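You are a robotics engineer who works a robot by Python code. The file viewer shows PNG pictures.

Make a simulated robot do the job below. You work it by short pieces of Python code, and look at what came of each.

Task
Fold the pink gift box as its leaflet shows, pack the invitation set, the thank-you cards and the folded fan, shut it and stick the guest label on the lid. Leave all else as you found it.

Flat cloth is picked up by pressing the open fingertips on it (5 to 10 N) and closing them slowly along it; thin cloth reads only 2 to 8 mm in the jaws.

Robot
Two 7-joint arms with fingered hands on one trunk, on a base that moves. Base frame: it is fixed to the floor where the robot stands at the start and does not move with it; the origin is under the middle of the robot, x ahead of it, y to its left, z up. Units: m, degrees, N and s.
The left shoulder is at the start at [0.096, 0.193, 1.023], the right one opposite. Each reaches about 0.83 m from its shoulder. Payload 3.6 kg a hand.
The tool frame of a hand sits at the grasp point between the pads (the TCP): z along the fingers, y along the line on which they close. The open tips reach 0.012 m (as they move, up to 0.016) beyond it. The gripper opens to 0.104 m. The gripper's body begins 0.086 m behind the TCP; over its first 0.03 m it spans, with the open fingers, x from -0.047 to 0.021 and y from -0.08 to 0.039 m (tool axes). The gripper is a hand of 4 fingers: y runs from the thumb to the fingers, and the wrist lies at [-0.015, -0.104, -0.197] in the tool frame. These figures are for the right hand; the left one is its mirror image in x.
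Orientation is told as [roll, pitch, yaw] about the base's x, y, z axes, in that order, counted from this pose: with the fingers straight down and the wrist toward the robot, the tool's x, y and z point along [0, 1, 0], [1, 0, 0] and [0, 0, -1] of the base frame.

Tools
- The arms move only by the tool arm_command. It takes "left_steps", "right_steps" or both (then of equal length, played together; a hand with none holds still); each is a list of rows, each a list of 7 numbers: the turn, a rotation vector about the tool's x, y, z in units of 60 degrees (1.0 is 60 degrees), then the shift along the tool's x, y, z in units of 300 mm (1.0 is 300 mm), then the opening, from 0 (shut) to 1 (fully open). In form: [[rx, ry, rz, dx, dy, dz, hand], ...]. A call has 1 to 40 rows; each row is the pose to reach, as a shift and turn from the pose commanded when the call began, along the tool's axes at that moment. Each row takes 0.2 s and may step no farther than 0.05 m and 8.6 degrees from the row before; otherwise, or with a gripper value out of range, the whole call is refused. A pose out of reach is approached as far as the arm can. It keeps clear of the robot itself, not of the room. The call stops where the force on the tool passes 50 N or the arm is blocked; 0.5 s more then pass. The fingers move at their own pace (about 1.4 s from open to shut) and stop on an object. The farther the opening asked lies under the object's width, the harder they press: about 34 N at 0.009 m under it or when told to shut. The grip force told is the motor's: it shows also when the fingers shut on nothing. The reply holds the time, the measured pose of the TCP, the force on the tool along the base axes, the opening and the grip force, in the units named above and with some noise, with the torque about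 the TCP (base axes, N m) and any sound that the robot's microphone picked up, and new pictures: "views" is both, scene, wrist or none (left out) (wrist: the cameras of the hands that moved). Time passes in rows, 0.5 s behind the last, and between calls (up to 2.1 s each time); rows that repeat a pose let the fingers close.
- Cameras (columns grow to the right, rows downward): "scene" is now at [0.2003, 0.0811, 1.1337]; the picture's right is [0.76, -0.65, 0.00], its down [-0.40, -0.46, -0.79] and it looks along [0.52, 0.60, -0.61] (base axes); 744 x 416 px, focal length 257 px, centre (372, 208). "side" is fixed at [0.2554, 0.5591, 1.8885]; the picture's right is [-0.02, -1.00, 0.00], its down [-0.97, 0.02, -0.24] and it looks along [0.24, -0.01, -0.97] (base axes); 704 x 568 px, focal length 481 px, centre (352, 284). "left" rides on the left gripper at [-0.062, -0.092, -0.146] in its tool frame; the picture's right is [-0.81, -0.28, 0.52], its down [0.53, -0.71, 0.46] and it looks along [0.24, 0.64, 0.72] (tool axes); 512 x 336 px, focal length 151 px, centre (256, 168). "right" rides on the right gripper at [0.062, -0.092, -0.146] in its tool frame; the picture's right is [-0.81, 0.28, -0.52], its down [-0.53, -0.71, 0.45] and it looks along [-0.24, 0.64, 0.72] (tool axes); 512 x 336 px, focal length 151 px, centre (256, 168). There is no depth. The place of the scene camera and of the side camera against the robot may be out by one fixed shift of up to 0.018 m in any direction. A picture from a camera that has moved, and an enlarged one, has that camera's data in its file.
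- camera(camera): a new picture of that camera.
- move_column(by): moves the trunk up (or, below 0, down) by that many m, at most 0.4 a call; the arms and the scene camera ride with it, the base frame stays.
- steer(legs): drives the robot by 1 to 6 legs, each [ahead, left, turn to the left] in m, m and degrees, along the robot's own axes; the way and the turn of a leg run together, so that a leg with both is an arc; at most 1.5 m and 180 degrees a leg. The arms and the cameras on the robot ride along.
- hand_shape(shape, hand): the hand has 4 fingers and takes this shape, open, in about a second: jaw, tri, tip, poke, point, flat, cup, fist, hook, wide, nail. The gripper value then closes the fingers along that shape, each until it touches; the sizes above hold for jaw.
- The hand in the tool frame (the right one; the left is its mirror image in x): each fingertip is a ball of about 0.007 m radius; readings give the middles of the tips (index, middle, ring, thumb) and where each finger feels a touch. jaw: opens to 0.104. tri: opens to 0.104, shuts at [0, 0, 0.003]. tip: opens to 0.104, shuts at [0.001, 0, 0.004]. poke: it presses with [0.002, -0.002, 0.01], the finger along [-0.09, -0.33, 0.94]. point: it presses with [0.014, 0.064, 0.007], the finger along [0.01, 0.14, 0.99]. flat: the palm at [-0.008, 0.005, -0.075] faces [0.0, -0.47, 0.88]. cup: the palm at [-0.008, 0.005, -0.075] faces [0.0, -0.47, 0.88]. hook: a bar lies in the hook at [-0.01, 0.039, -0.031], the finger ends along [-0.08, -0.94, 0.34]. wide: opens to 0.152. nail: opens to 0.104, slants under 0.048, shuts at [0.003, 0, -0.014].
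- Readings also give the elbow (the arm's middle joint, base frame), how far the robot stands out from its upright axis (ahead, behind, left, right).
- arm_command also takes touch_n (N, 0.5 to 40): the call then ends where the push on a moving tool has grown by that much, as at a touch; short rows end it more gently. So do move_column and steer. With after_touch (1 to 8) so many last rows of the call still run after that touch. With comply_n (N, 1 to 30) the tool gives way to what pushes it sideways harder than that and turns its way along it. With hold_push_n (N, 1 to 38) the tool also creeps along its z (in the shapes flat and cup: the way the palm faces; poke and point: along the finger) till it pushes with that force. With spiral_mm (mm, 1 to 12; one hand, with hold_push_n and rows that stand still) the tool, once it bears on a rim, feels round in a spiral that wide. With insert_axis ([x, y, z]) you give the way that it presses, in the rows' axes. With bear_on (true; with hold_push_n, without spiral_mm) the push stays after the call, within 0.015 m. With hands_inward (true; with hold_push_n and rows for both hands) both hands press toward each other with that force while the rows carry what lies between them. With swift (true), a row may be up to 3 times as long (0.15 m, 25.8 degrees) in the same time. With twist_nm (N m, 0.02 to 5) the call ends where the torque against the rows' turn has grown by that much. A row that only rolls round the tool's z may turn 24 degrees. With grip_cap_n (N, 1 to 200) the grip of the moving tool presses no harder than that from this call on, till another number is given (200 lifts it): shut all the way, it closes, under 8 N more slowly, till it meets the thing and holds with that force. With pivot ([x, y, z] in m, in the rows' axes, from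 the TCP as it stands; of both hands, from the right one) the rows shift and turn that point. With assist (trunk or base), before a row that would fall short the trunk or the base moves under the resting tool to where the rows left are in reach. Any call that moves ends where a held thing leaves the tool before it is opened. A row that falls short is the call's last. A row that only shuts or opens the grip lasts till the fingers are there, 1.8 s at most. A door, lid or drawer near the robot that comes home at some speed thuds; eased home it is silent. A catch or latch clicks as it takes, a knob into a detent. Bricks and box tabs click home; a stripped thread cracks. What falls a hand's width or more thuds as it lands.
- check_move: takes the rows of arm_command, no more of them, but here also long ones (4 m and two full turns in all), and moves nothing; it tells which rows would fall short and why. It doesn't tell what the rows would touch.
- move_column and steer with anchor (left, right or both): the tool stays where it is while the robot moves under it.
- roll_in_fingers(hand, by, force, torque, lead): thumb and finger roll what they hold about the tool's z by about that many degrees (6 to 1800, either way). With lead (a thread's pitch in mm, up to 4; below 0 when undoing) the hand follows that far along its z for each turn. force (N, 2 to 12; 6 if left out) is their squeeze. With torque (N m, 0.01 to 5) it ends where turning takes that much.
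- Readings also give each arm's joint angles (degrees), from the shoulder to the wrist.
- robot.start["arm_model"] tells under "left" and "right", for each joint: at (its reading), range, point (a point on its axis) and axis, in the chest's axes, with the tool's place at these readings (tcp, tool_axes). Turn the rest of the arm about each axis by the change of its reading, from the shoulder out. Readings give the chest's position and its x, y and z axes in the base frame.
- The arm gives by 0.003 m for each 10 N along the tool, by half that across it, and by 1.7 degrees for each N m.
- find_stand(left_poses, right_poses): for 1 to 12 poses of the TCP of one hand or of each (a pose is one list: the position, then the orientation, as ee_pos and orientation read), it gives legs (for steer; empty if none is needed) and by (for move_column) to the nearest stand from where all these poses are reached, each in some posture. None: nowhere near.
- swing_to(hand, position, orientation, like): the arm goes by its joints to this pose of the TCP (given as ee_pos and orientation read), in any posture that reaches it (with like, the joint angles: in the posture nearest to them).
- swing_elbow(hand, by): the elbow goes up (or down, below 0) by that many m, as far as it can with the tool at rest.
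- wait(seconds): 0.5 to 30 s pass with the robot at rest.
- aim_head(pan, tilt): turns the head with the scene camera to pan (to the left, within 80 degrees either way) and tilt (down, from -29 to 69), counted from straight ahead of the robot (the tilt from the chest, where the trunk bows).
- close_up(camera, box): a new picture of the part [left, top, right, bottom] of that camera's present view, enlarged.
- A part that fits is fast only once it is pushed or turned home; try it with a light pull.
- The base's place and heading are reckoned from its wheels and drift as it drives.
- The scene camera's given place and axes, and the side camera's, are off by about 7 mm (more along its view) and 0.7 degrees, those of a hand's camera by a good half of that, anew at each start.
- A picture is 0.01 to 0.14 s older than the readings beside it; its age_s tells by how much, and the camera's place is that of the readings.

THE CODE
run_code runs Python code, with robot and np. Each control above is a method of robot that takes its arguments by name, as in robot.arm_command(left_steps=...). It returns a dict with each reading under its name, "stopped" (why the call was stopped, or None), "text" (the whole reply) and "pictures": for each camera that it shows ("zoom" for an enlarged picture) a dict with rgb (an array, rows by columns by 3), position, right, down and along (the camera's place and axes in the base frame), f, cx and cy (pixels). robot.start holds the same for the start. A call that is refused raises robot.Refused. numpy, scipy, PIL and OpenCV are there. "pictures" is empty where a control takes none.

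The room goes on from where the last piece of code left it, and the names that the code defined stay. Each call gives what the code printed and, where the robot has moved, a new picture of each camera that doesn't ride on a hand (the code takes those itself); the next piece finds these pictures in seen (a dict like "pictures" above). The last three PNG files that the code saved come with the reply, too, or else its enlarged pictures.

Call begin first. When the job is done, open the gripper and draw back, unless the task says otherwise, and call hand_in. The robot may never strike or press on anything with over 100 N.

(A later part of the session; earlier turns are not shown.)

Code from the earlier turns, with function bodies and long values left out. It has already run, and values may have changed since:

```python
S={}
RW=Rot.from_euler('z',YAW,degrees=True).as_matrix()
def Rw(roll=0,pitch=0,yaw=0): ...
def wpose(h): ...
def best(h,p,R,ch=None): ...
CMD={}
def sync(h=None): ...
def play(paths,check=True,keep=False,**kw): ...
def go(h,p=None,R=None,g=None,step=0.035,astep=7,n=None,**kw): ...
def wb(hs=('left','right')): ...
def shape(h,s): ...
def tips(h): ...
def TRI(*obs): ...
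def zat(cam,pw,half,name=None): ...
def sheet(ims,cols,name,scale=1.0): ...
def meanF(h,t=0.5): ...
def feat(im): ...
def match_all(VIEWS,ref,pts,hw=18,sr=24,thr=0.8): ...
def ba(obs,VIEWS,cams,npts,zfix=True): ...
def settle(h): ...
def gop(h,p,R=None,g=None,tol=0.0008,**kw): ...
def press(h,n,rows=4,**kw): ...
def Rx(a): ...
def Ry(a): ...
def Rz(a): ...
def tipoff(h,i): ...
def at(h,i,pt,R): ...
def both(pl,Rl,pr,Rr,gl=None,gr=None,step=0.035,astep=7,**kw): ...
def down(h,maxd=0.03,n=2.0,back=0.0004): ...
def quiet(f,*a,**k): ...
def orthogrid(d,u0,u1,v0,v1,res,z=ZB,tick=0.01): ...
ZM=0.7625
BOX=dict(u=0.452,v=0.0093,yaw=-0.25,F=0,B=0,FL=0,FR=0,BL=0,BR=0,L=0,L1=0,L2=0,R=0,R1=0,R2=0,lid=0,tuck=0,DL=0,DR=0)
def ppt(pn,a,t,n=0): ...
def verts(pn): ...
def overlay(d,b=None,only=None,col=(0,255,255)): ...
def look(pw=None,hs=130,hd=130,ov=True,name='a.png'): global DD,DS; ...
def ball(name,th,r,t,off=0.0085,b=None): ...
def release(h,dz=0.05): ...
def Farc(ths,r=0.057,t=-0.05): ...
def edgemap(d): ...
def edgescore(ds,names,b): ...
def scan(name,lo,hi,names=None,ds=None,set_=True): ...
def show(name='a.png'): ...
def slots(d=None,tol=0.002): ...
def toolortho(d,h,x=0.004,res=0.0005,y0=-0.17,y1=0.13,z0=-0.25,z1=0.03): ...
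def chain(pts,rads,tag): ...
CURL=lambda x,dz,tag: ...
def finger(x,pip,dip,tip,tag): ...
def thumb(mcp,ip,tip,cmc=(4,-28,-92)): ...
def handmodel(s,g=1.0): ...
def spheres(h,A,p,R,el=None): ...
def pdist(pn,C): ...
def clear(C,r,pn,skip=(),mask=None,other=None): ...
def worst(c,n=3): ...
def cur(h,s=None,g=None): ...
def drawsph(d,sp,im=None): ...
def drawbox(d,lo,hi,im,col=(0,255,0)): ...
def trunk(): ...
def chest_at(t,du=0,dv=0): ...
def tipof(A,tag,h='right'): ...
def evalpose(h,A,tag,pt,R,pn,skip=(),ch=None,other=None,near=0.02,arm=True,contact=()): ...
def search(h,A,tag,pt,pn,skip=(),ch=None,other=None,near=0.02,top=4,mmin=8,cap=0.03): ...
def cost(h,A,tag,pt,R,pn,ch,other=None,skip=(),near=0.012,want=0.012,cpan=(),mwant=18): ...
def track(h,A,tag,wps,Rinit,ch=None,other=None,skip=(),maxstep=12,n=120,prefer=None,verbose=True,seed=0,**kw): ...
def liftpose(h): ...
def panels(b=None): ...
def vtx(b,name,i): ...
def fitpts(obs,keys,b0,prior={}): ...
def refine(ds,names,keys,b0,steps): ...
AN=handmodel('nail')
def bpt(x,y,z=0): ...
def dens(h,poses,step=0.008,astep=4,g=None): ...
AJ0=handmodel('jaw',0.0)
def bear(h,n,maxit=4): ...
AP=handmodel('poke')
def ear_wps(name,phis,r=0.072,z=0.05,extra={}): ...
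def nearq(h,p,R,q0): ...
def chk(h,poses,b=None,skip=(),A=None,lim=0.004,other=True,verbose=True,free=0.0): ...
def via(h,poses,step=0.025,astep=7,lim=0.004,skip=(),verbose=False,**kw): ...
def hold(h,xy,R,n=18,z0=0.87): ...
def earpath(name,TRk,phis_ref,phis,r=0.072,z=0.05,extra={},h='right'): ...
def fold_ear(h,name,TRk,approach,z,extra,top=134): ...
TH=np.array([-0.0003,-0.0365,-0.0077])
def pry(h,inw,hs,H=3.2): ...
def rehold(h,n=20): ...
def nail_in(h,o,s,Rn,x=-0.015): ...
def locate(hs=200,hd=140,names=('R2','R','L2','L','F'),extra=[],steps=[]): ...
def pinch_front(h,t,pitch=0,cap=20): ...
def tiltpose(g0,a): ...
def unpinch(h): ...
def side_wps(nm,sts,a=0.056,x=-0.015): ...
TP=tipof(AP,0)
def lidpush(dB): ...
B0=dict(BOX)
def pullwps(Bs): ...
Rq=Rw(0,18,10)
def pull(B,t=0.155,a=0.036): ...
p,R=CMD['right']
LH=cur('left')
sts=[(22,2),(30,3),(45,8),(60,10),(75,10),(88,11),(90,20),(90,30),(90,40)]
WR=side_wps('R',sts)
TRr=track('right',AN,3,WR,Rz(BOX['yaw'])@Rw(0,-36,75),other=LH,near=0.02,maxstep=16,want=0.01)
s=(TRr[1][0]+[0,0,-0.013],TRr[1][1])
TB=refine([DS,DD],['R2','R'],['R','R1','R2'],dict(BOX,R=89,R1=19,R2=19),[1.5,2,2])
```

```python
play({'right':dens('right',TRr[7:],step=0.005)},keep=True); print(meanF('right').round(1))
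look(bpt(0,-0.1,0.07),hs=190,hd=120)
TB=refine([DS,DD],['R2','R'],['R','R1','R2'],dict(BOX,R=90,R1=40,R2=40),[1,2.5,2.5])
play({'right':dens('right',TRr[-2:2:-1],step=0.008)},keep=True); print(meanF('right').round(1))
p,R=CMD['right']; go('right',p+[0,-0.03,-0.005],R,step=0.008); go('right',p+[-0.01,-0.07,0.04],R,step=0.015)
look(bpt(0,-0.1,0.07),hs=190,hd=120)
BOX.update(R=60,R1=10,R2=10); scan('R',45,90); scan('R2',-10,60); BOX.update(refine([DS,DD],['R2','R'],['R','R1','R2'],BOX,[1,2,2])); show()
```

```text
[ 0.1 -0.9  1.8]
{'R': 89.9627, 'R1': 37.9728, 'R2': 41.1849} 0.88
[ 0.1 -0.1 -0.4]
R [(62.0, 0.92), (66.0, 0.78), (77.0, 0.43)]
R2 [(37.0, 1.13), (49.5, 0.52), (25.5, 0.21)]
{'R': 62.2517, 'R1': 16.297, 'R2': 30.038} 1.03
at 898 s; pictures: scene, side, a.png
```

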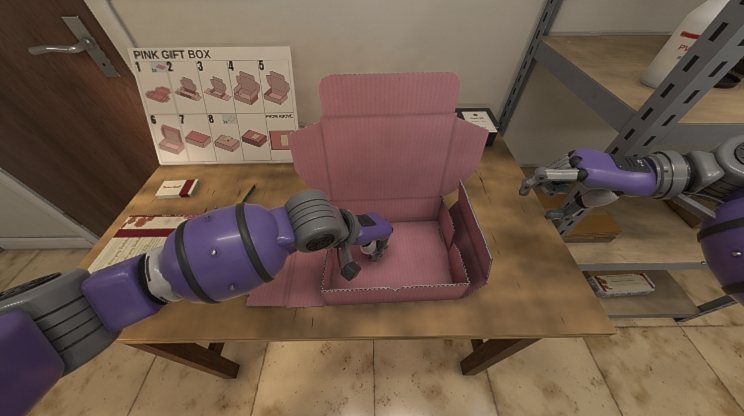

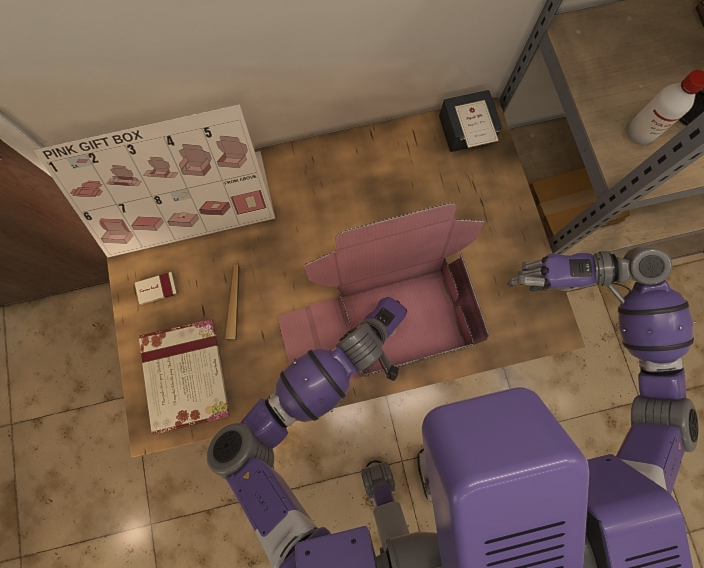

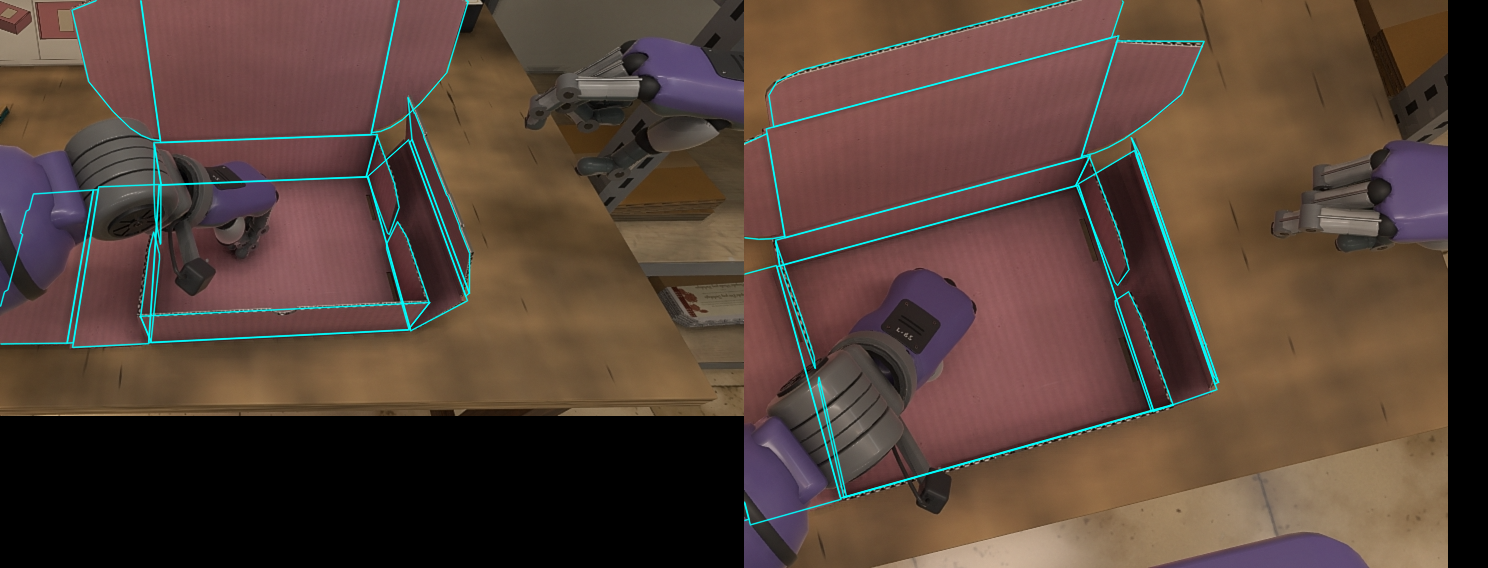

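```python
BOX.update(R1=23,R2=23)
release('left',0.03); p,R=CMD['left']; via('left',[(p+[-0.01,0,0.07],R),(np.array([0.45,0.24,0.89]),Rw(0,-30,-65))],skip=('base',))
shape('left','nail'); go('left',g=0.55,n=8); THL=TH*[-1,1,1]; print(S['left_fingertips'][3])
locate(names=('R2','R','L2','L','F'))
Rn=Rz(BOX['yaw'])@Rw(0,-36,-78)
via('left',[(bpt(-0.04,0.308,0.03)-Rn@THL,Rn)],verbose=True); gop('left',bpt(-0.04,0.305,0.0095)-Rn@THL,Rn,step=0.005)
via('right',[(np.array([0.42,-0.24,0.95]),Rw(0,-10,30))]); shape('right','jaw'); go('right',g=0.2,n=6)
g0=pinch_front('right',-0.018,pitch=3)
play({'right':[tiltpose(g0,a) for a in np.linspace(1,12.5,10)]},keep=True); print(meanF('right'))
look(bpt(0,0.1,0.05),hs=190,hd=130); dl=zat('left',tips('left')[3],110)
TB=refine([DS,DD,dl],['R2','L','L2','F'],['u','v','z','yaw','pitch','roll','L'],dict(BOX,u=BOX['u']+0.002,z=ZM+0.022,pitch=12),[0.002,0.002,0.002,0.7,1,1,1])
sheet([overlay(DS,TB),overlay(DD,TB),overlay(dl,TB)],2,'a.png'); print(verts(panels(TB)['L2'])[[1,5,6,10]])
```

```text
[0.0, -0.0367, -0.0079]
floor [ 0.4719 -0.0321  2.5152] from 2 slots
clear table:24 L2:29 inv:57
Traceback (most recent call last):
  File "code92", line 9, in <module>
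    g0=pinch_front('right',-0.018,pitch=3)
  File "code79", line 7, in pinch_front
    via(h,[(gp+[0.015,0,0.06],Rg)]); go(h,g=0.35,n=5); via(h,[(gp+[0,0,0.04],Rg)]); gop(h,gp,Rg,step=0.01)
    ~~~^^^^^^^^^^^^^^^^^^^^^^^^^^^^
  File "code63", line 16, in via
    path=dens(h,poses,step,astep);chk(h,path,lim=lim,skip=skip,verbose=verbose);return play({h:path},**kw)
                                  ~~~^^^^^^^^^^^^^^^^^^^^^^^^^^^^^^^^^^^^^^^^^^
  File "code63", line 13, in chk
    if min(w.values())<lim: raise RuntimeError('too close: '+worst(w,4))
                            ^^^^^^^^^^^^^^^^^^^^^^^^^^^^^^^^^^^^^^^^^^^^
RuntimeError: too close: R2:2 F:25 FR:60 R1:74
at 915 s; pictures: scene, side, a.png
```

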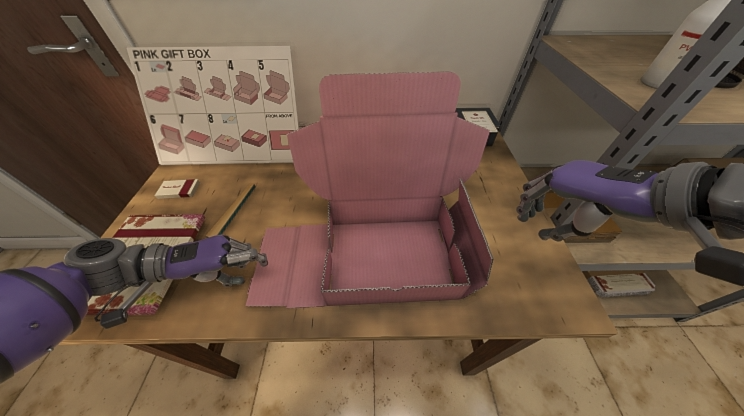

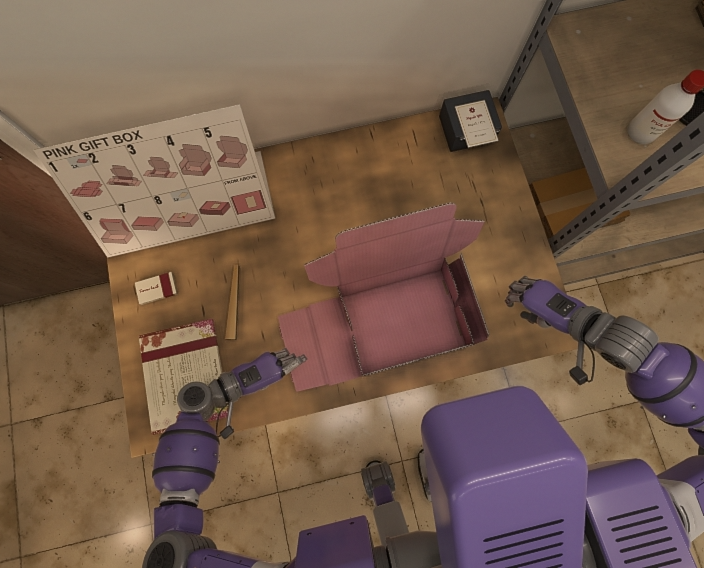

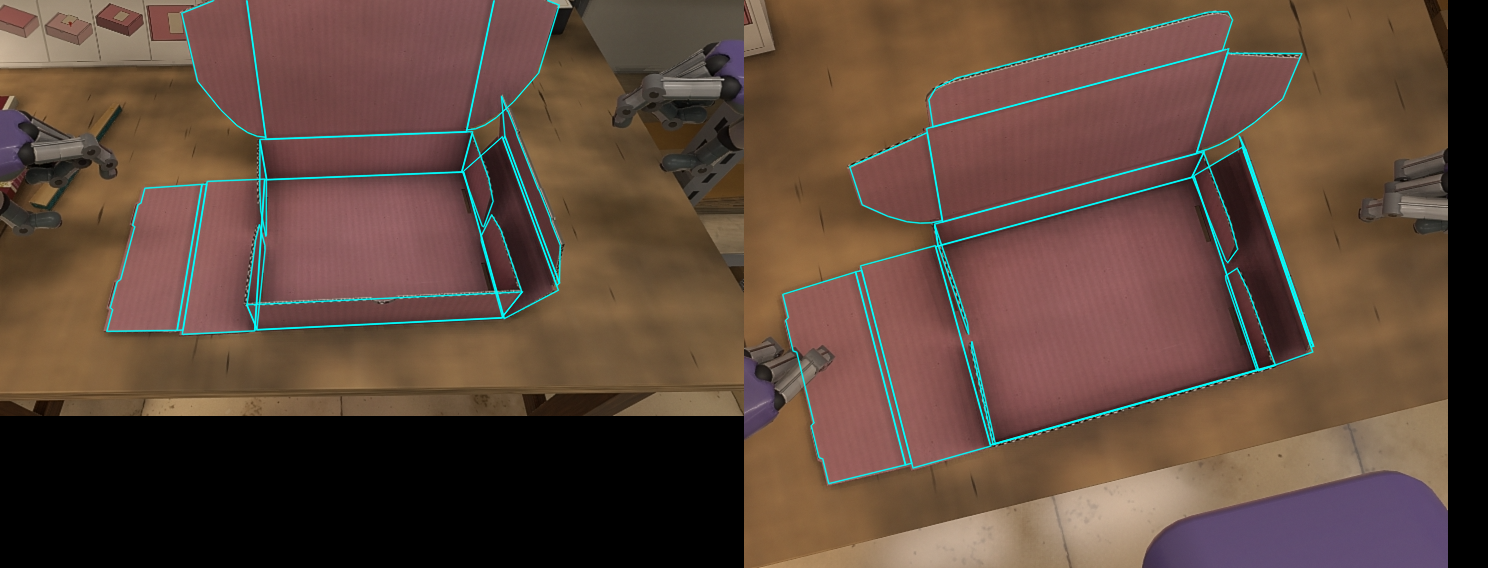

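```python
via('right',[(np.array([0.41,-0.07,0.95]),Rw(0,0,5))],verbose=True)
g0=pinch_front('right',0.045,pitch=3)
play({'right':[tiltpose(g0,a) for a in np.linspace(1,12.5,10)]},keep=True); print(meanF('right'))
look(bpt(0,0.1,0.05),hs=190,hd=130); dl=zat('left',tips('left')[3],110)
TB=refine([DS,DD,dl],['R2','L','L2','F'],['u','v','z','yaw','pitch','roll','L'],dict(BOX,u=BOX['u']+0.002,z=ZM+0.022,pitch=12),[0.002,0.002,0.002,0.7,1,1,1])
sheet([overlay(DS,TB),overlay(DD,TB),overlay(dl,TB)],2,'a.png'); print(verts(panels(TB)['L2'])[[1,5,6,10]],tips('left'))
```

```text
clear R2:34 R1:103 F:105
CHECK: right hand would fall short: row 4, 5 (row 4: joint 4 at its end (1 is at the shoulder); short by 0.024 m and 4.0 degrees; another posture of the arm reaches the last pose; with assist the robot looks for a place from which the rows are in reach)
right fingertips at the last pose, as now bent (base frame): [[0.392, 0.406, 0.945], [0.398, 0.39, 0.945], [0.403, 0.375, 0.949], [0.361, 0.39, 0.946]]
Traceback (most recent call last):
  File "code93", line 2, in <module>
    via('right',[(np.array([0.41,-0.07,0.95]),Rw(0,0,5))],verbose=True)
    ~~~^^^^^^^^^^^^^^^^^^^^^^^^^^^^^^^^^^^^^^^^^^^^^^^^^^^^^^^^^^^^^^^^
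  File "code63", line 16, in via
    path=dens(h,poses,step,astep);chk(h,path,lim=lim,skip=skip,verbose=verbose);return play({h:path},**kw)
                                                                                       ~~~~^^^^^^^^^^^^^^^
  File "code16", line 31, in play
    if 'fall short' in t: print('CHECK:',t); raise RuntimeError('would fall short')
                                             ^^^^^^^^^^^^^^^^^^^^^^^^^^^^^^^^^^^^^^
RuntimeError: would fall short
at 915 s; pictures: scene, side
```

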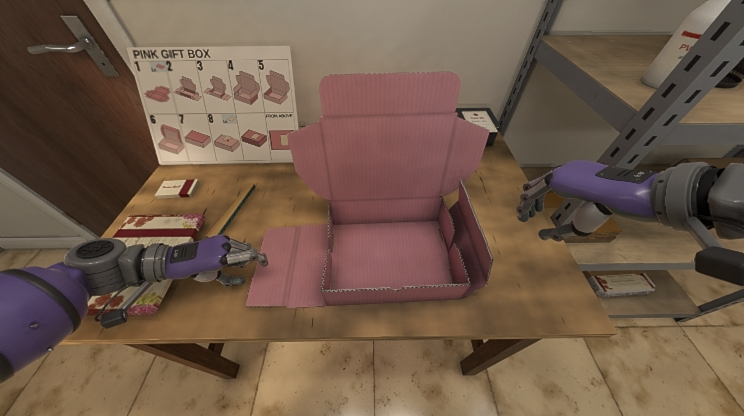

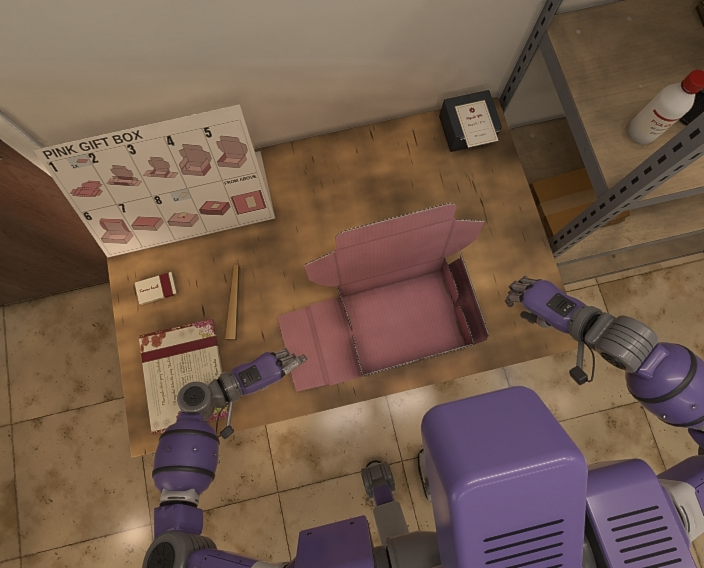

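```python
via('right',[(np.array([0.47,-0.2,0.945]),Rw(0,0,40)),(np.array([0.47,-0.06,0.94]),Rw(0,0,35)),(np.array([0.43,0.01,0.89]),Rw(0,0,10))],verbose=True)
g0=pinch_front('right',0.045,pitch=3)
play({'right':[tiltpose(g0,a) for a in np.linspace(1,12.5,10)]},keep=True); print(meanF('right'))
look(bpt(0,0.1,0.05),hs=190,hd=130); dl=zat('left',tips('left')[3],110)
TB=refine([DS,DD,dl],['R2','L','L2','F'],['u','v','z','yaw','pitch','roll','L'],dict(BOX,u=BOX['u']+0.002,z=ZM+0.022,pitch=12),[0.002,0.002,0.002,0.7,1,1,1])
sheet([overlay(DS,TB),overlay(DD,TB),overlay(dl,TB)],2,'a.png'); print(verts(panels(TB)['L2'])[[1,5,6,10]],tips('left'))
```

```text
clear R2:28 F:60 lid:65
right [0.3723 0.0082 0.8089] [0.  0.1 3. ] F [ 0.1  1.5 -0.2] w 0.0 20.0 J [  57   22  -68  130    0 -104   67]
right_touch: [[0.0047, 0.0008, 0.0029], [-0.0118, 0.0008, 0.0047], [-0.0267, -0.0009, -0.0002], [0.0, -0.0026, 0.002]]
[-0.3771  0.3877  0.08  ]
{'u': 0.4715, 'v': -0.0386, 'z': 0.7869, 'yaw': -0.2352, 'pitch': 13.3648, 'roll': 1.2389, 'L': -1.0641} 0.6
[[0.3849 0.2437 0.8111]
 [0.4404 0.2435 0.7979]
 [0.5065 0.2432 0.7822]
 [0.562  0.243  0.769 ]] [[0.4345 0.2132 0.8137]
 [0.429  0.2698 0.8226]
 [0.4425 0.2799 0.8275]
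 [0.4194 0.2703 0.7723]]
at 929 s; pictures: scene, side, a.png
```

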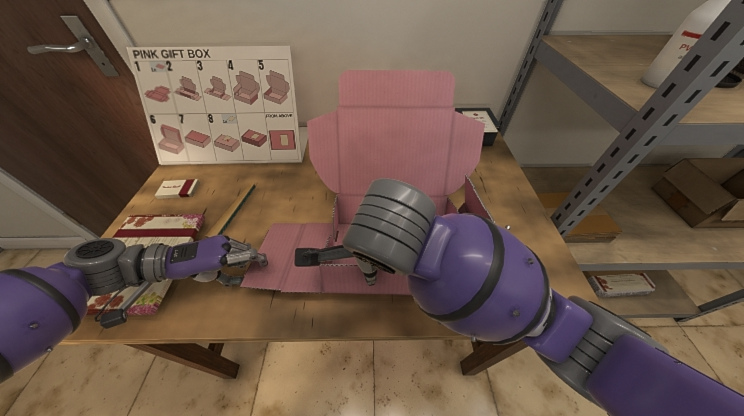

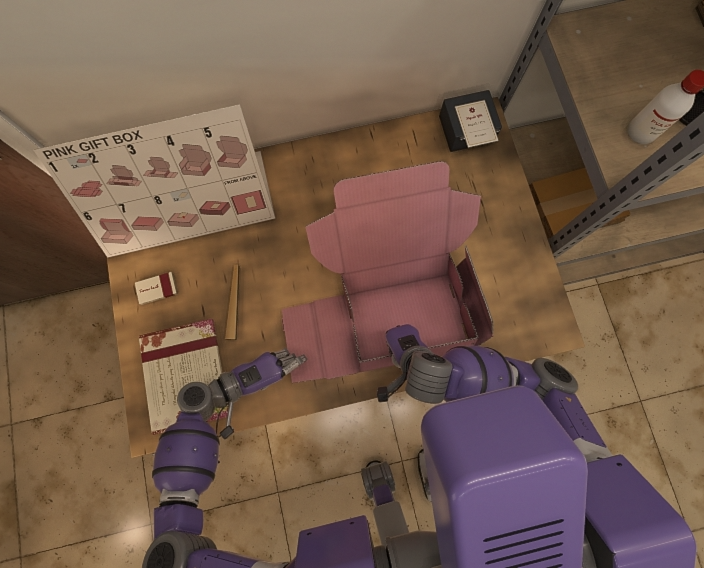

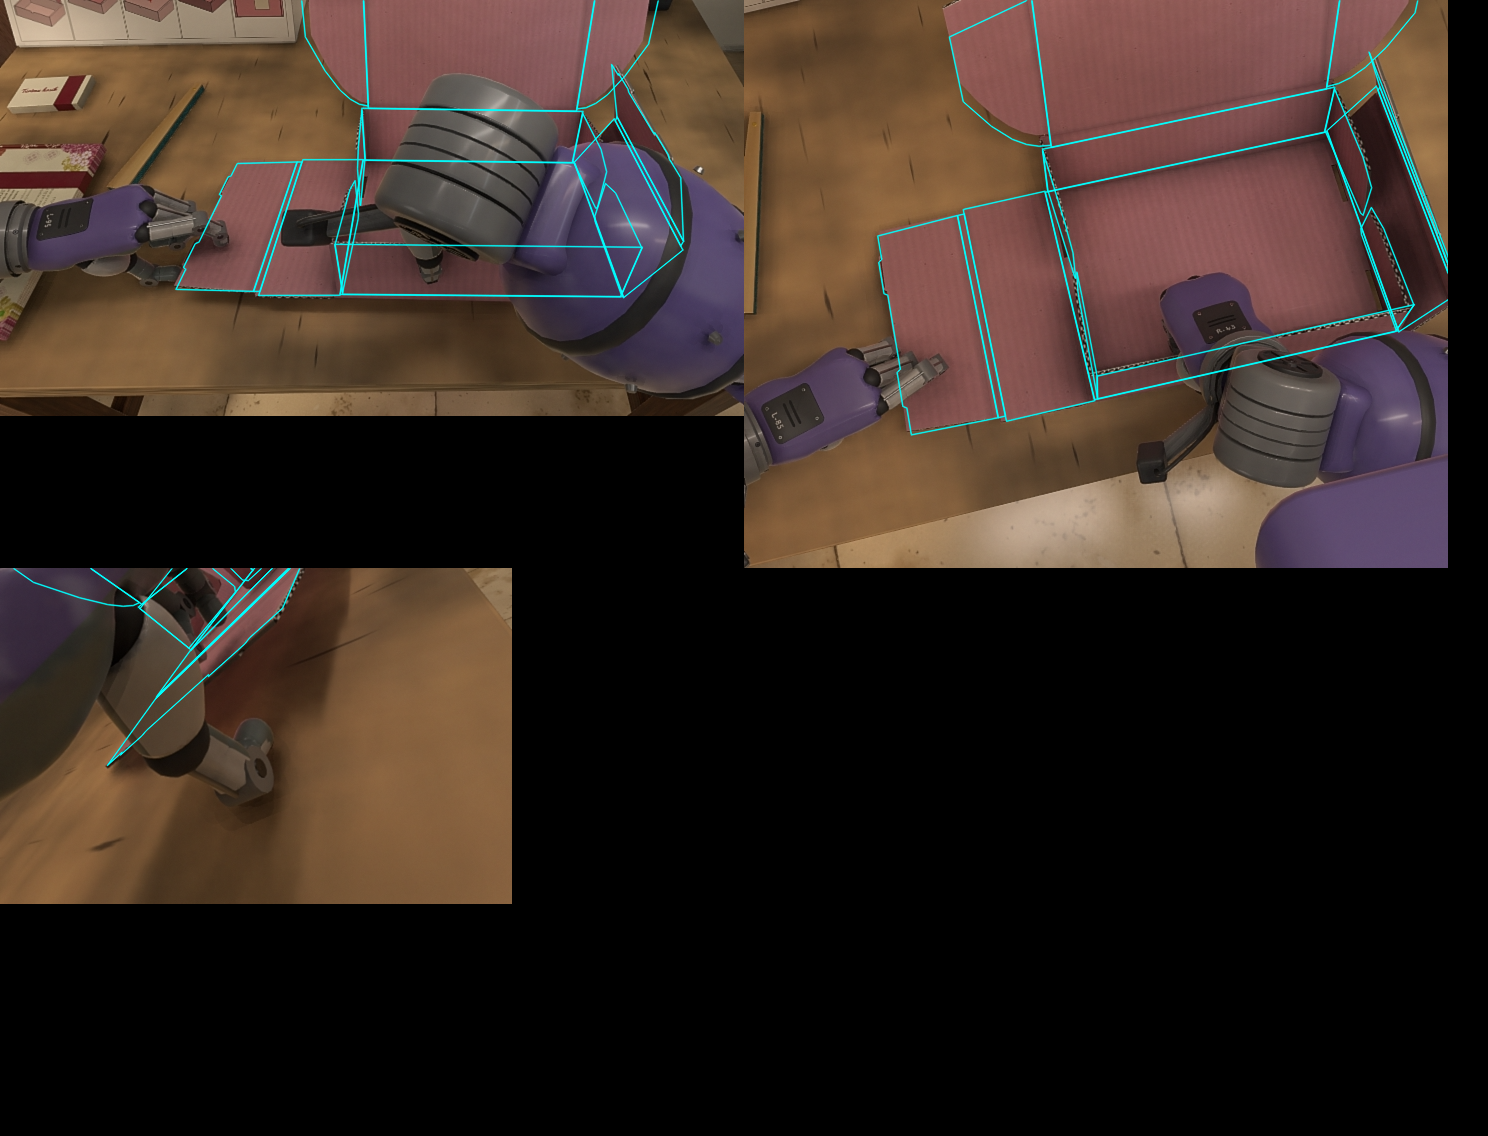

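```python
go('left',np.array([0.452,0.2285,0.772])-Rn@THL,Rn,step=0.005,keep=True); print(tips('left')[3],meanF('left').round(1))
play({'right':[tiltpose(g0,a) for a in np.linspace(11.5,0.3,10)]},keep=True)
unpinch('right')
BOX.update(L=6,L1=1,L2=1,v=-0.037,yaw=0.5); locate(names=('R2','R','L2','L','F'),extra=['L'],steps=[1])
BOX.update(refine([DS,DD],['BR','BL','DR','DL'],['B','BR','BL','lid'],BOX,[2.5,1.5,1.5,1.5])); show('b.png')
pR=bpt(-0.015,-0.02,0.0125);RR=Rz(BOX['yaw'])@Rw(0,0,25)
q,m,el=best('right',pR,RR);RH=spheres('right',AJ0,pR,RR,el);print(m,worst(clear(RH[0],RH[1],panels(),skip=('base','table')),4))
hold('right',pR,RR,n=20,z0=0.885)
locate(names=('R2','R','L2','L','F'),extra=['L'],steps=[1]); BOX.update(refine([DS,DD],['F','FR','FL'],['F','FR','FL'],BOX,[1.5,1.5,1.5])); BOX.update(refine([DS,DD],['BR','BL','DR','DL'],['B','BR','BL','lid','DL'],BOX,[1,1.5,1.5,1,1])); show(); wb()
```

```text
[0.4522 0.2292 0.7734] [-0.1 -0.1  0.1]
no slot fit 1
{'u': 0.4732, 'v': -0.041, 'yaw': -0.3272, 'L': 9.9214} 0.6
{'B': 88.6258, 'BR': 83.5766, 'BL': 92.6097, 'lid': -9.7026} 0.68
26.768626257127778 R2:9 F:46 B:57 R1:58
bear [ 0.7 -0.8 18.5] [ 0.4623 -0.0595  0.7722]
no slot fit 1
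{'u': 0.4692, 'v': -0.042, 'yaw': -1.3136, 'L': 9.8662} 0.77
{'F': 88.3956, 'FR': 95.1079, 'FL': 89.9} 0.73
{'B': 84.6615, 'BR': 87.839, 'BL': 91.6849, 'lid': -10.7814, 'DL': -3.9657} 0.81
left [0.4594 0.1954 0.7892] [  0.5 -36.1 -75.6] F [-0.1  0.4 -0.4] w 0.0572 0.0 J [  48   55  -40   82  139  -57 -100]
right [ 0.4623 -0.0595  0.7722] [-0.3 -0.5 24.8] F [ 1.   0.6 18.4] w 0.0001 33.7 J [ 56  36 -53 116  22 -69  36]
left_touch: [-, -, -, [0.0, -0.0311, -0.013]]
right_touch: [[0.0049, -0.0002, -0.0008], -, -, -]
at 952 s; pictures: scene, side, b.png, a.png
```

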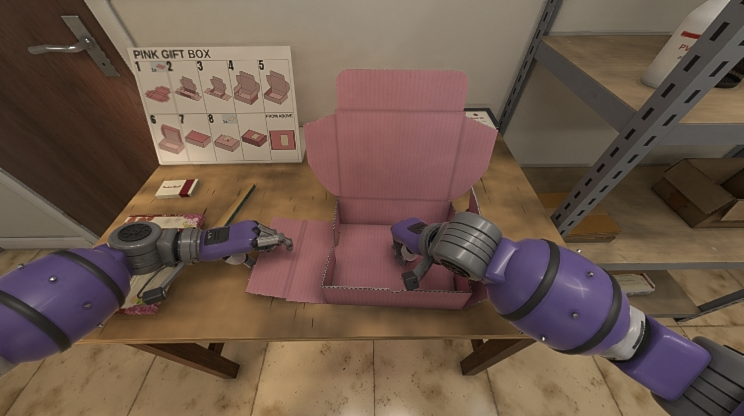

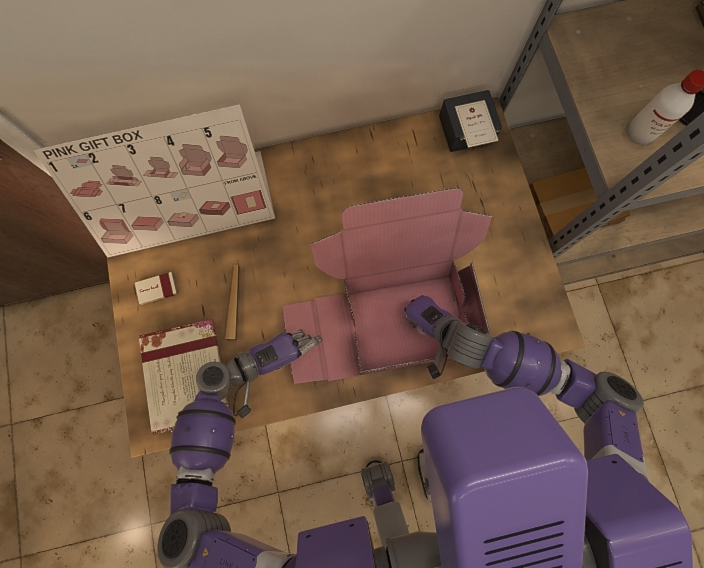

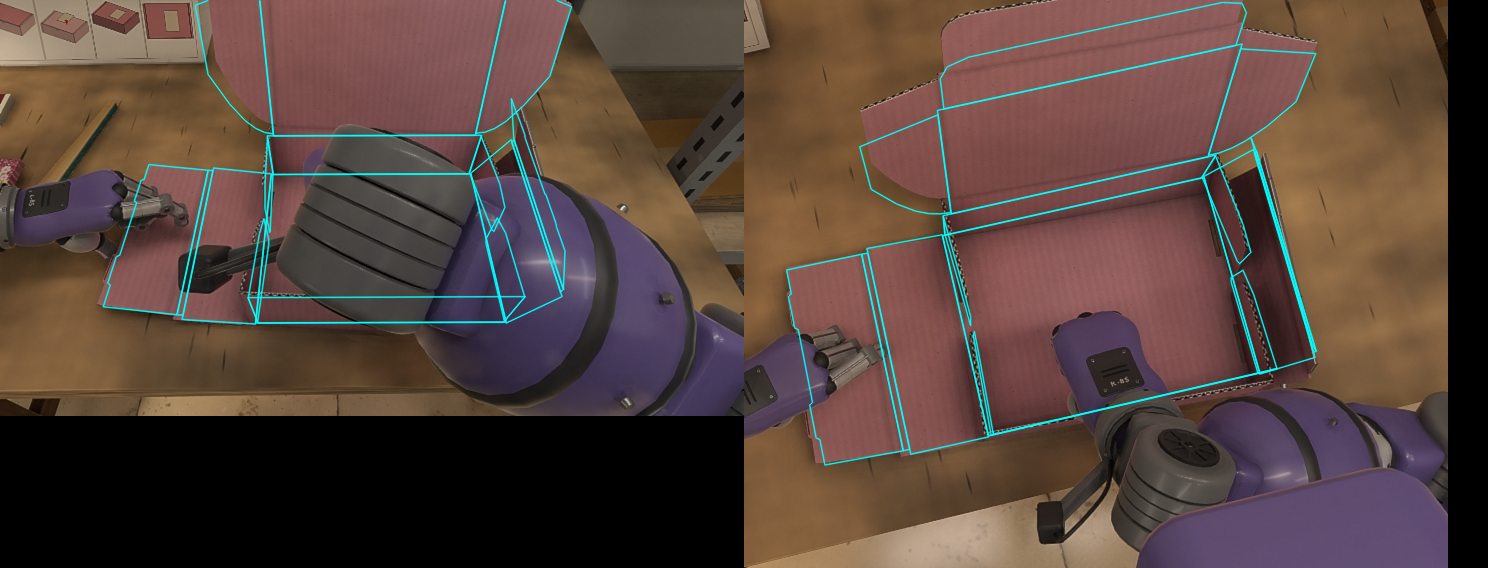

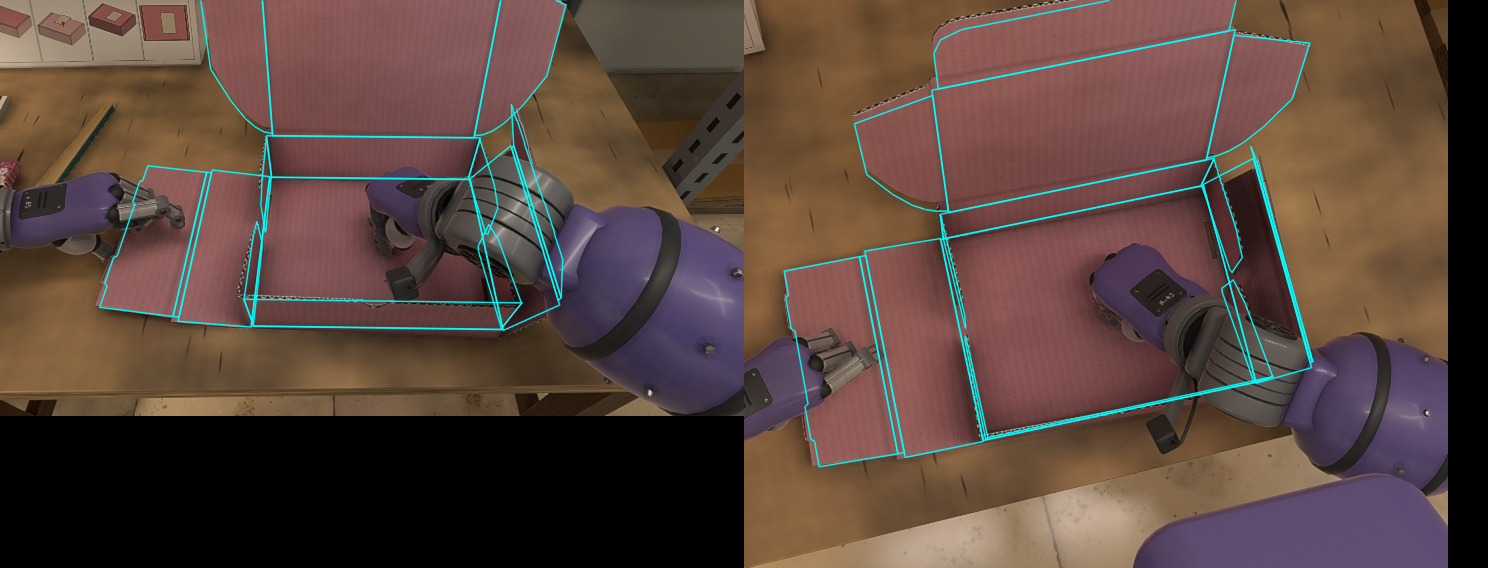

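```python
import inspect
look(hs=170,hd=150)
sheet([DS['rgb'],DD['rgb']],2,'b.png')
```

```text
at 952 s; pictures: a.png, b.png
```

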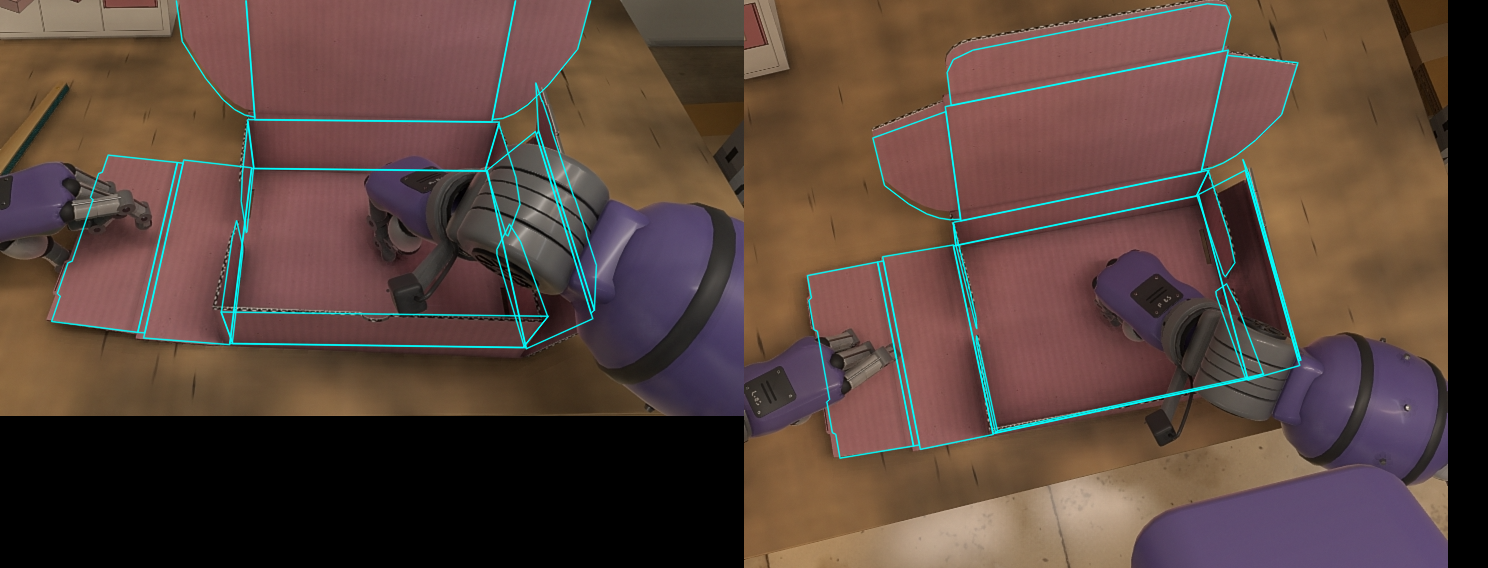

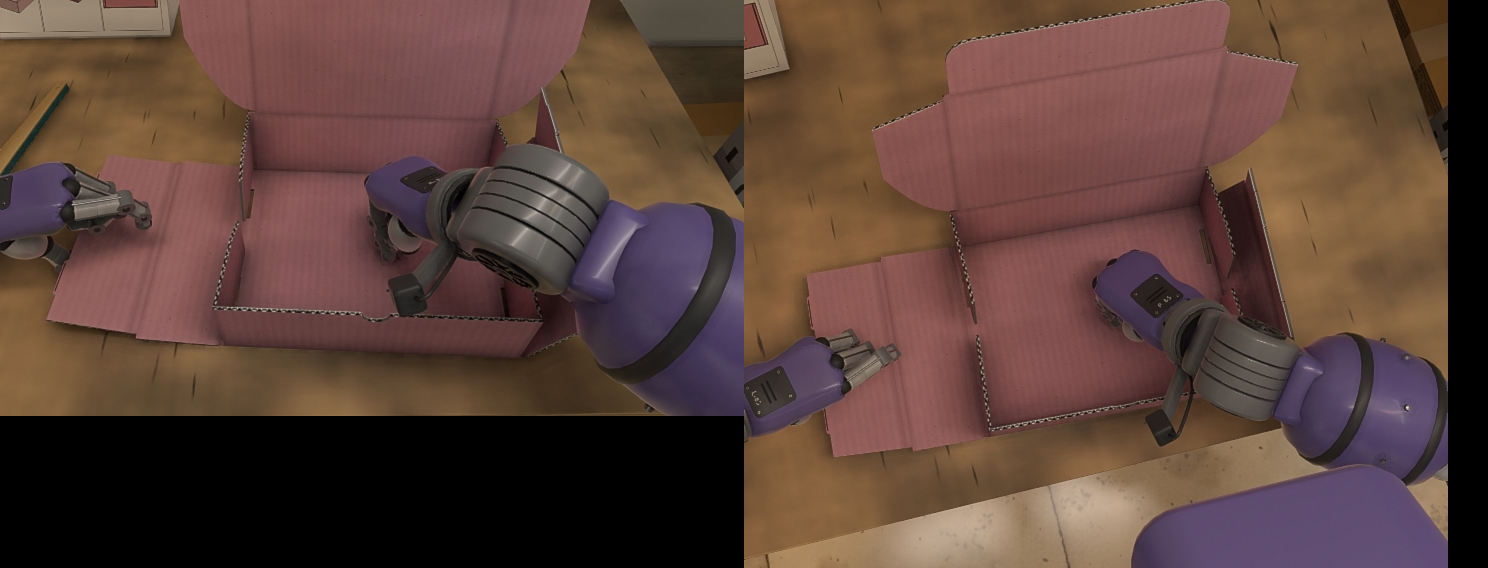

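```python
obs=[(DS,'F',2,(214,308)),(DS,'F',1,(541,321)),(DS,'F',0,(524,357)),(DS,'L',1,(137,338)),(DS,'L2',1,(48,320)),(DS,'L2',10,(107,157)),
(DD,'L2',1,(89,457)),(DD,'L2',10,(63,273)),(DD,'L',1,(169,451)),(DD,'F',2,(244,430)),(DD,'B',2,(207,213)),(DD,'B',1,(463,169)),(DD,'DL',6,(129,130)),(DD,'DR',6,(553,65)),(DS,'B',2,(249,113)),(DS,'B',1,(496,120))]
b=fitpts([(d,n,i,np.array(uv,float)) for d,n,i,uv in obs],['u','v','yaw','F','B','L','lid','DL','DR'],BOX)
b=refine([DS,DD],['F','L','L2','R','R2','B'],['u','v','yaw','F','B','L'],b,[0.0005,0.0005,0.15,0.7,0.7,0.5])
BOX.update(b)
BOX.update(refine([DS,DD],['lid','DL','DR','tuck'],['lid','DL','DR','tuck'],BOX,[0.7,1.5,1.5,1.5]))
for e in ['FL','FR','BL','BR']: scan(e,75,110)
sheet([overlay(DS),overlay(DD)],2,'a.png'); print(BOX)
```

```text
{'u': 0.4641, 'v': -0.0387, 'yaw': -2.911, 'F': 91.8214, 'B': 75.5066, 'L': 7.554, 'lid': -4.0345, 'DL': 6.5599, 'DR': 14.4588} [-0.  0.  0.  0. -6.  0. -0.  0. -1.  1.  1. -1. -0. -0. -1.  1.  1. -1.  2. -1. -0. -0.  0. -1. -0.  0. -0.  0. -1.  0.  2.  1.]
{'u': 0.4645, 'v': -0.0404, 'yaw': -2.5519, 'F': 91.1432, 'B': 77.1882, 'L': 9.4167} 0.79
{'lid': -4.5938, 'DL': 0.9551, 'DR': 8.505, 'tuck': 3.459} 0.53
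FL [(91.5, 0.91)]
FR [(92.5, 0.68), (108.5, 0.57)]
BL [(92.5, 0.98)]
BR [(89.0, 0.76)]
{'u': 0.4645354558352298, 'v': -0.04043854687669697, 'yaw': -2.5518688562247887, 'F': 91.14316681812528, 'B': 77.18821611632539, 'FL': 91.5, 'FR': 92.5, 'BL': 92.5, 'BR': 89.0, 'L': 9.416673944029482, 'L1': 1, 'L2': 1, 'R': 62.25169622660288, 'R1': 23, 'R2': 23, 'lid': -4.593774888493541, 'tuck': 3.458976674036094, 'DL': 0.955126872849922, 'DR': 8.505021722757313, 'z': 0.7625, 'pitch': 0, 'roll': 0}
at 952 s; pictures: a.png
```

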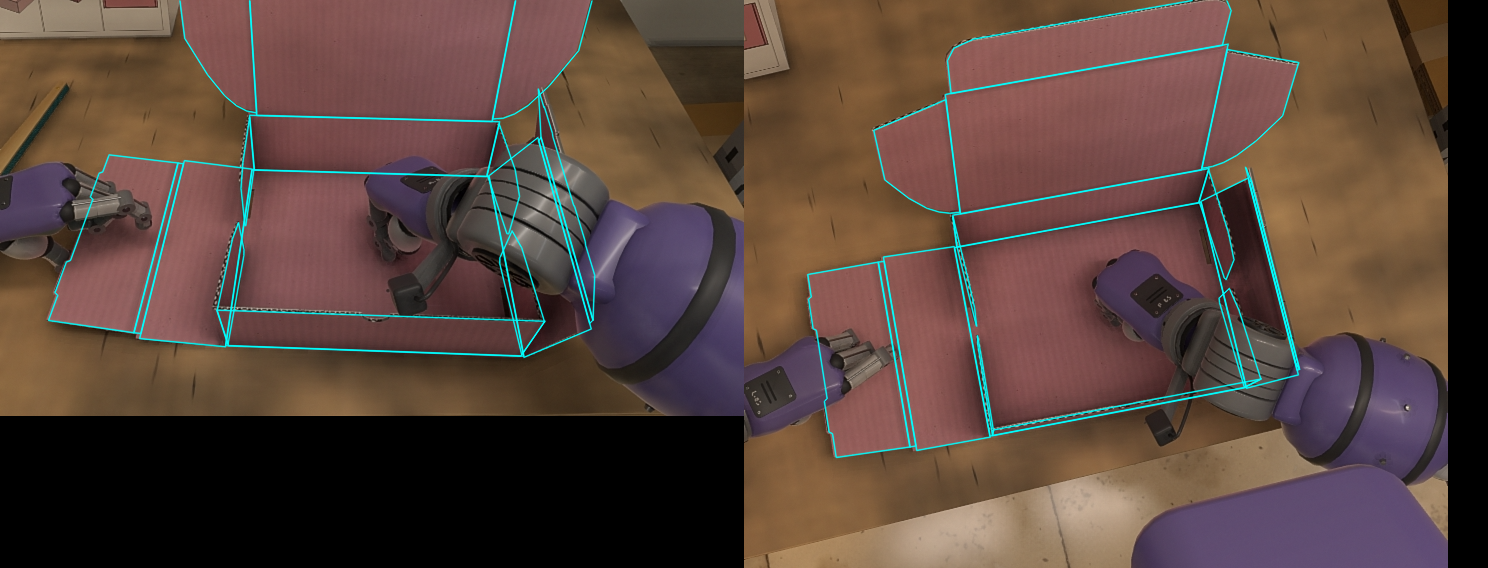

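```python
sync('left');sync('right');wb()
p,R=wpose('left');th=p+R@tipof(AN,3,'left');pn=panels()
d=th-pn['L2']['o'];print('thumb in L2',d@pn['L2']['a'],d@pn['L2']['t'],d@pn['L2']['n'])
sts=[(9,2),(15,6),(30,8),(45,8),(60,10),(75,10),(88,11),(90,20),(90,30),(90,40)]
Wp=side_wps('L',sts)
TR=track('left',AN,3,Wp,R,other=cur('right'),near=0.02)
# flap versus dust flap / ears
def gap(pn,a,bn):
    V=verts(pn[a]);X=np.vstack([V[i]+np.linspace(0,1,30)[:,None]*(V[(i+1)%len(V)]-V[i]) for i in range(len(V))]);return pdist(pn[bn],X).min()
for (pt,pn),s in zip(Wp,sts): print(s,[round(gap(pn,'L2',k)*1000) for k in ('DL','lid','BL','FL')],[round(gap(pn,'L',k)*1000) for k in ('DL','BL','FL')])
```

```text
left [0.4594 0.1954 0.7892] [  0.5 -36.1 -75.6] F [-0.1  0.4 -0.4] w 0.0572 0.0 J [  48   55  -40   82  139  -57 -100]
right [ 0.4623 -0.0595  0.7722] [-0.3 -0.5 24.8] F [ 1.   0.6 18.4] w 0.0001 33.7 J [ 56  36 -53 116  22 -69  36]
left_touch: [-, -, -, [0.0, -0.0311, -0.013]]
right_touch: [[0.0049, -0.0002, -0.0008], -, -, -]
thumb in L2 0.05782166831110248 -0.024688260384585346 -0.013481654715805914
0 [0.461 0.226 0.779] [ -0. -42. -78.] J 0.2 m 50 L2:1 table:10 inv:36 L1:43 [ 52.  52. -42.  75. -35.  64.  75.]
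1 [0.461 0.221 0.801] [ -0. -42. -78.] J 0.0 m 52 L2:5 table:33 L1:56 inv:59 [ 51.  54. -39.  80. -37.  63.  79.]
2 [0.46  0.204 0.837] [ -0. -42. -78.] J 0.0 m 55 L2:11 L1:68 table:69 L:74 [ 50.  55. -35.  88. -40.  59.  87.]
3 [0.459 0.181 0.864] [ -0. -42. -78.] J 0.0 m 49 L2:16 L1:65 L:71 BL:82 [ 50.  55. -33.  95. -44.  56.  94.]
4 [0.458 0.148 0.886] [ -0. -42. -78.] J 0.0 m 43 L2:18 L1:59 L:66 BL:92 [ 54.  55. -38. 101. -46.  49.  99.]
5 [0.456 0.114 0.897] [ -0. -42. -78.] J 0.0 m 39 L2:19 L1:54 L:60 FL:78 [ 55.  52. -38. 104. -53.  46. 107.]
6 [0.455 0.081 0.898] [ -0. -42. -78.] J 0.0 m 37 L2:21 L1:49 L:55 BL:64 [ 60.  51. -45. 106. -55.  40. 109.]
7 [0.454 0.059 0.891] [ -0. -42. -78.] J 0.0 m 37 L2:17 L1:41 L:47 BL:54 [ 60.  48. -46. 107. -60.  38. 112.]
8 [0.453 0.043 0.877] [ -0. -42. -78.] J 0.0 m 38 L2:11 L1:34 L:39 BL:44 [ 50.  36. -31. 106. 104. -49. -61.]
9 [0.453 0.033 0.86 ] [ -0. -42. -78.] J 0.0 m 40 L2:4 L1:27 other:30 L:32 [ 58.  43. -48. 103. -63.  37. 110.]
(9, 2) [100, 89, 80, 80] [76, 3, 3]
(15, 6) [93, 87, 78, 78] [75, 3, 3]
(30, 8) [75, 79, 70, 70] [68, 3, 3]
(45, 8) [54, 67, 58, 57] [54, 3, 3]
(60, 10) [33, 52, 41, 40] [36, 2, 3]
(75, 10) [23, 35, 22, 22] [22, 2, 2]
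(88, 11) [20, 23, 6, 10] [15, 1, 2]
(90, 20) [20, 21, 2, 9] [15, 1, 1]
(90, 30) [20, 21, 1, 9] [15, 1, 1]
(90, 40) [20, 20, 0, 8] [15, 1, 1]
at 952 s; pictures: none, as the robot has not moved
```

```python
rehold('right',18)
path=dens('left',TR[:7],0.008,4)
r=play({'left':path},touch_n=12);wb(['left','right'])
look(hs=170,hd=150,ov=False)
```

```text
hold ok [ 0.8 -0.4 18.3]
left [0.4596 0.0488 0.9159] [ -0.4 -41.8 -77.8] F [0.2 1.5 0.1] w 0.0575 0.1 J [ 62  52 -48 107 127 -38 -72]
right [ 0.4622 -0.0594  0.7721] [-0.3 -0.5 24.8] F [ 0.1 -0.6 18.2] w 0.0001 34.3 J [ 56  36 -53 116  22 -69  36]
left_touch: [-, -, -, [-0.0063, -0.0363, 0.0016]]
right_touch: [[0.0038, -0.0001, 0.0016], -, -, -]
at 961 s; pictures: scene, side, a.png
```

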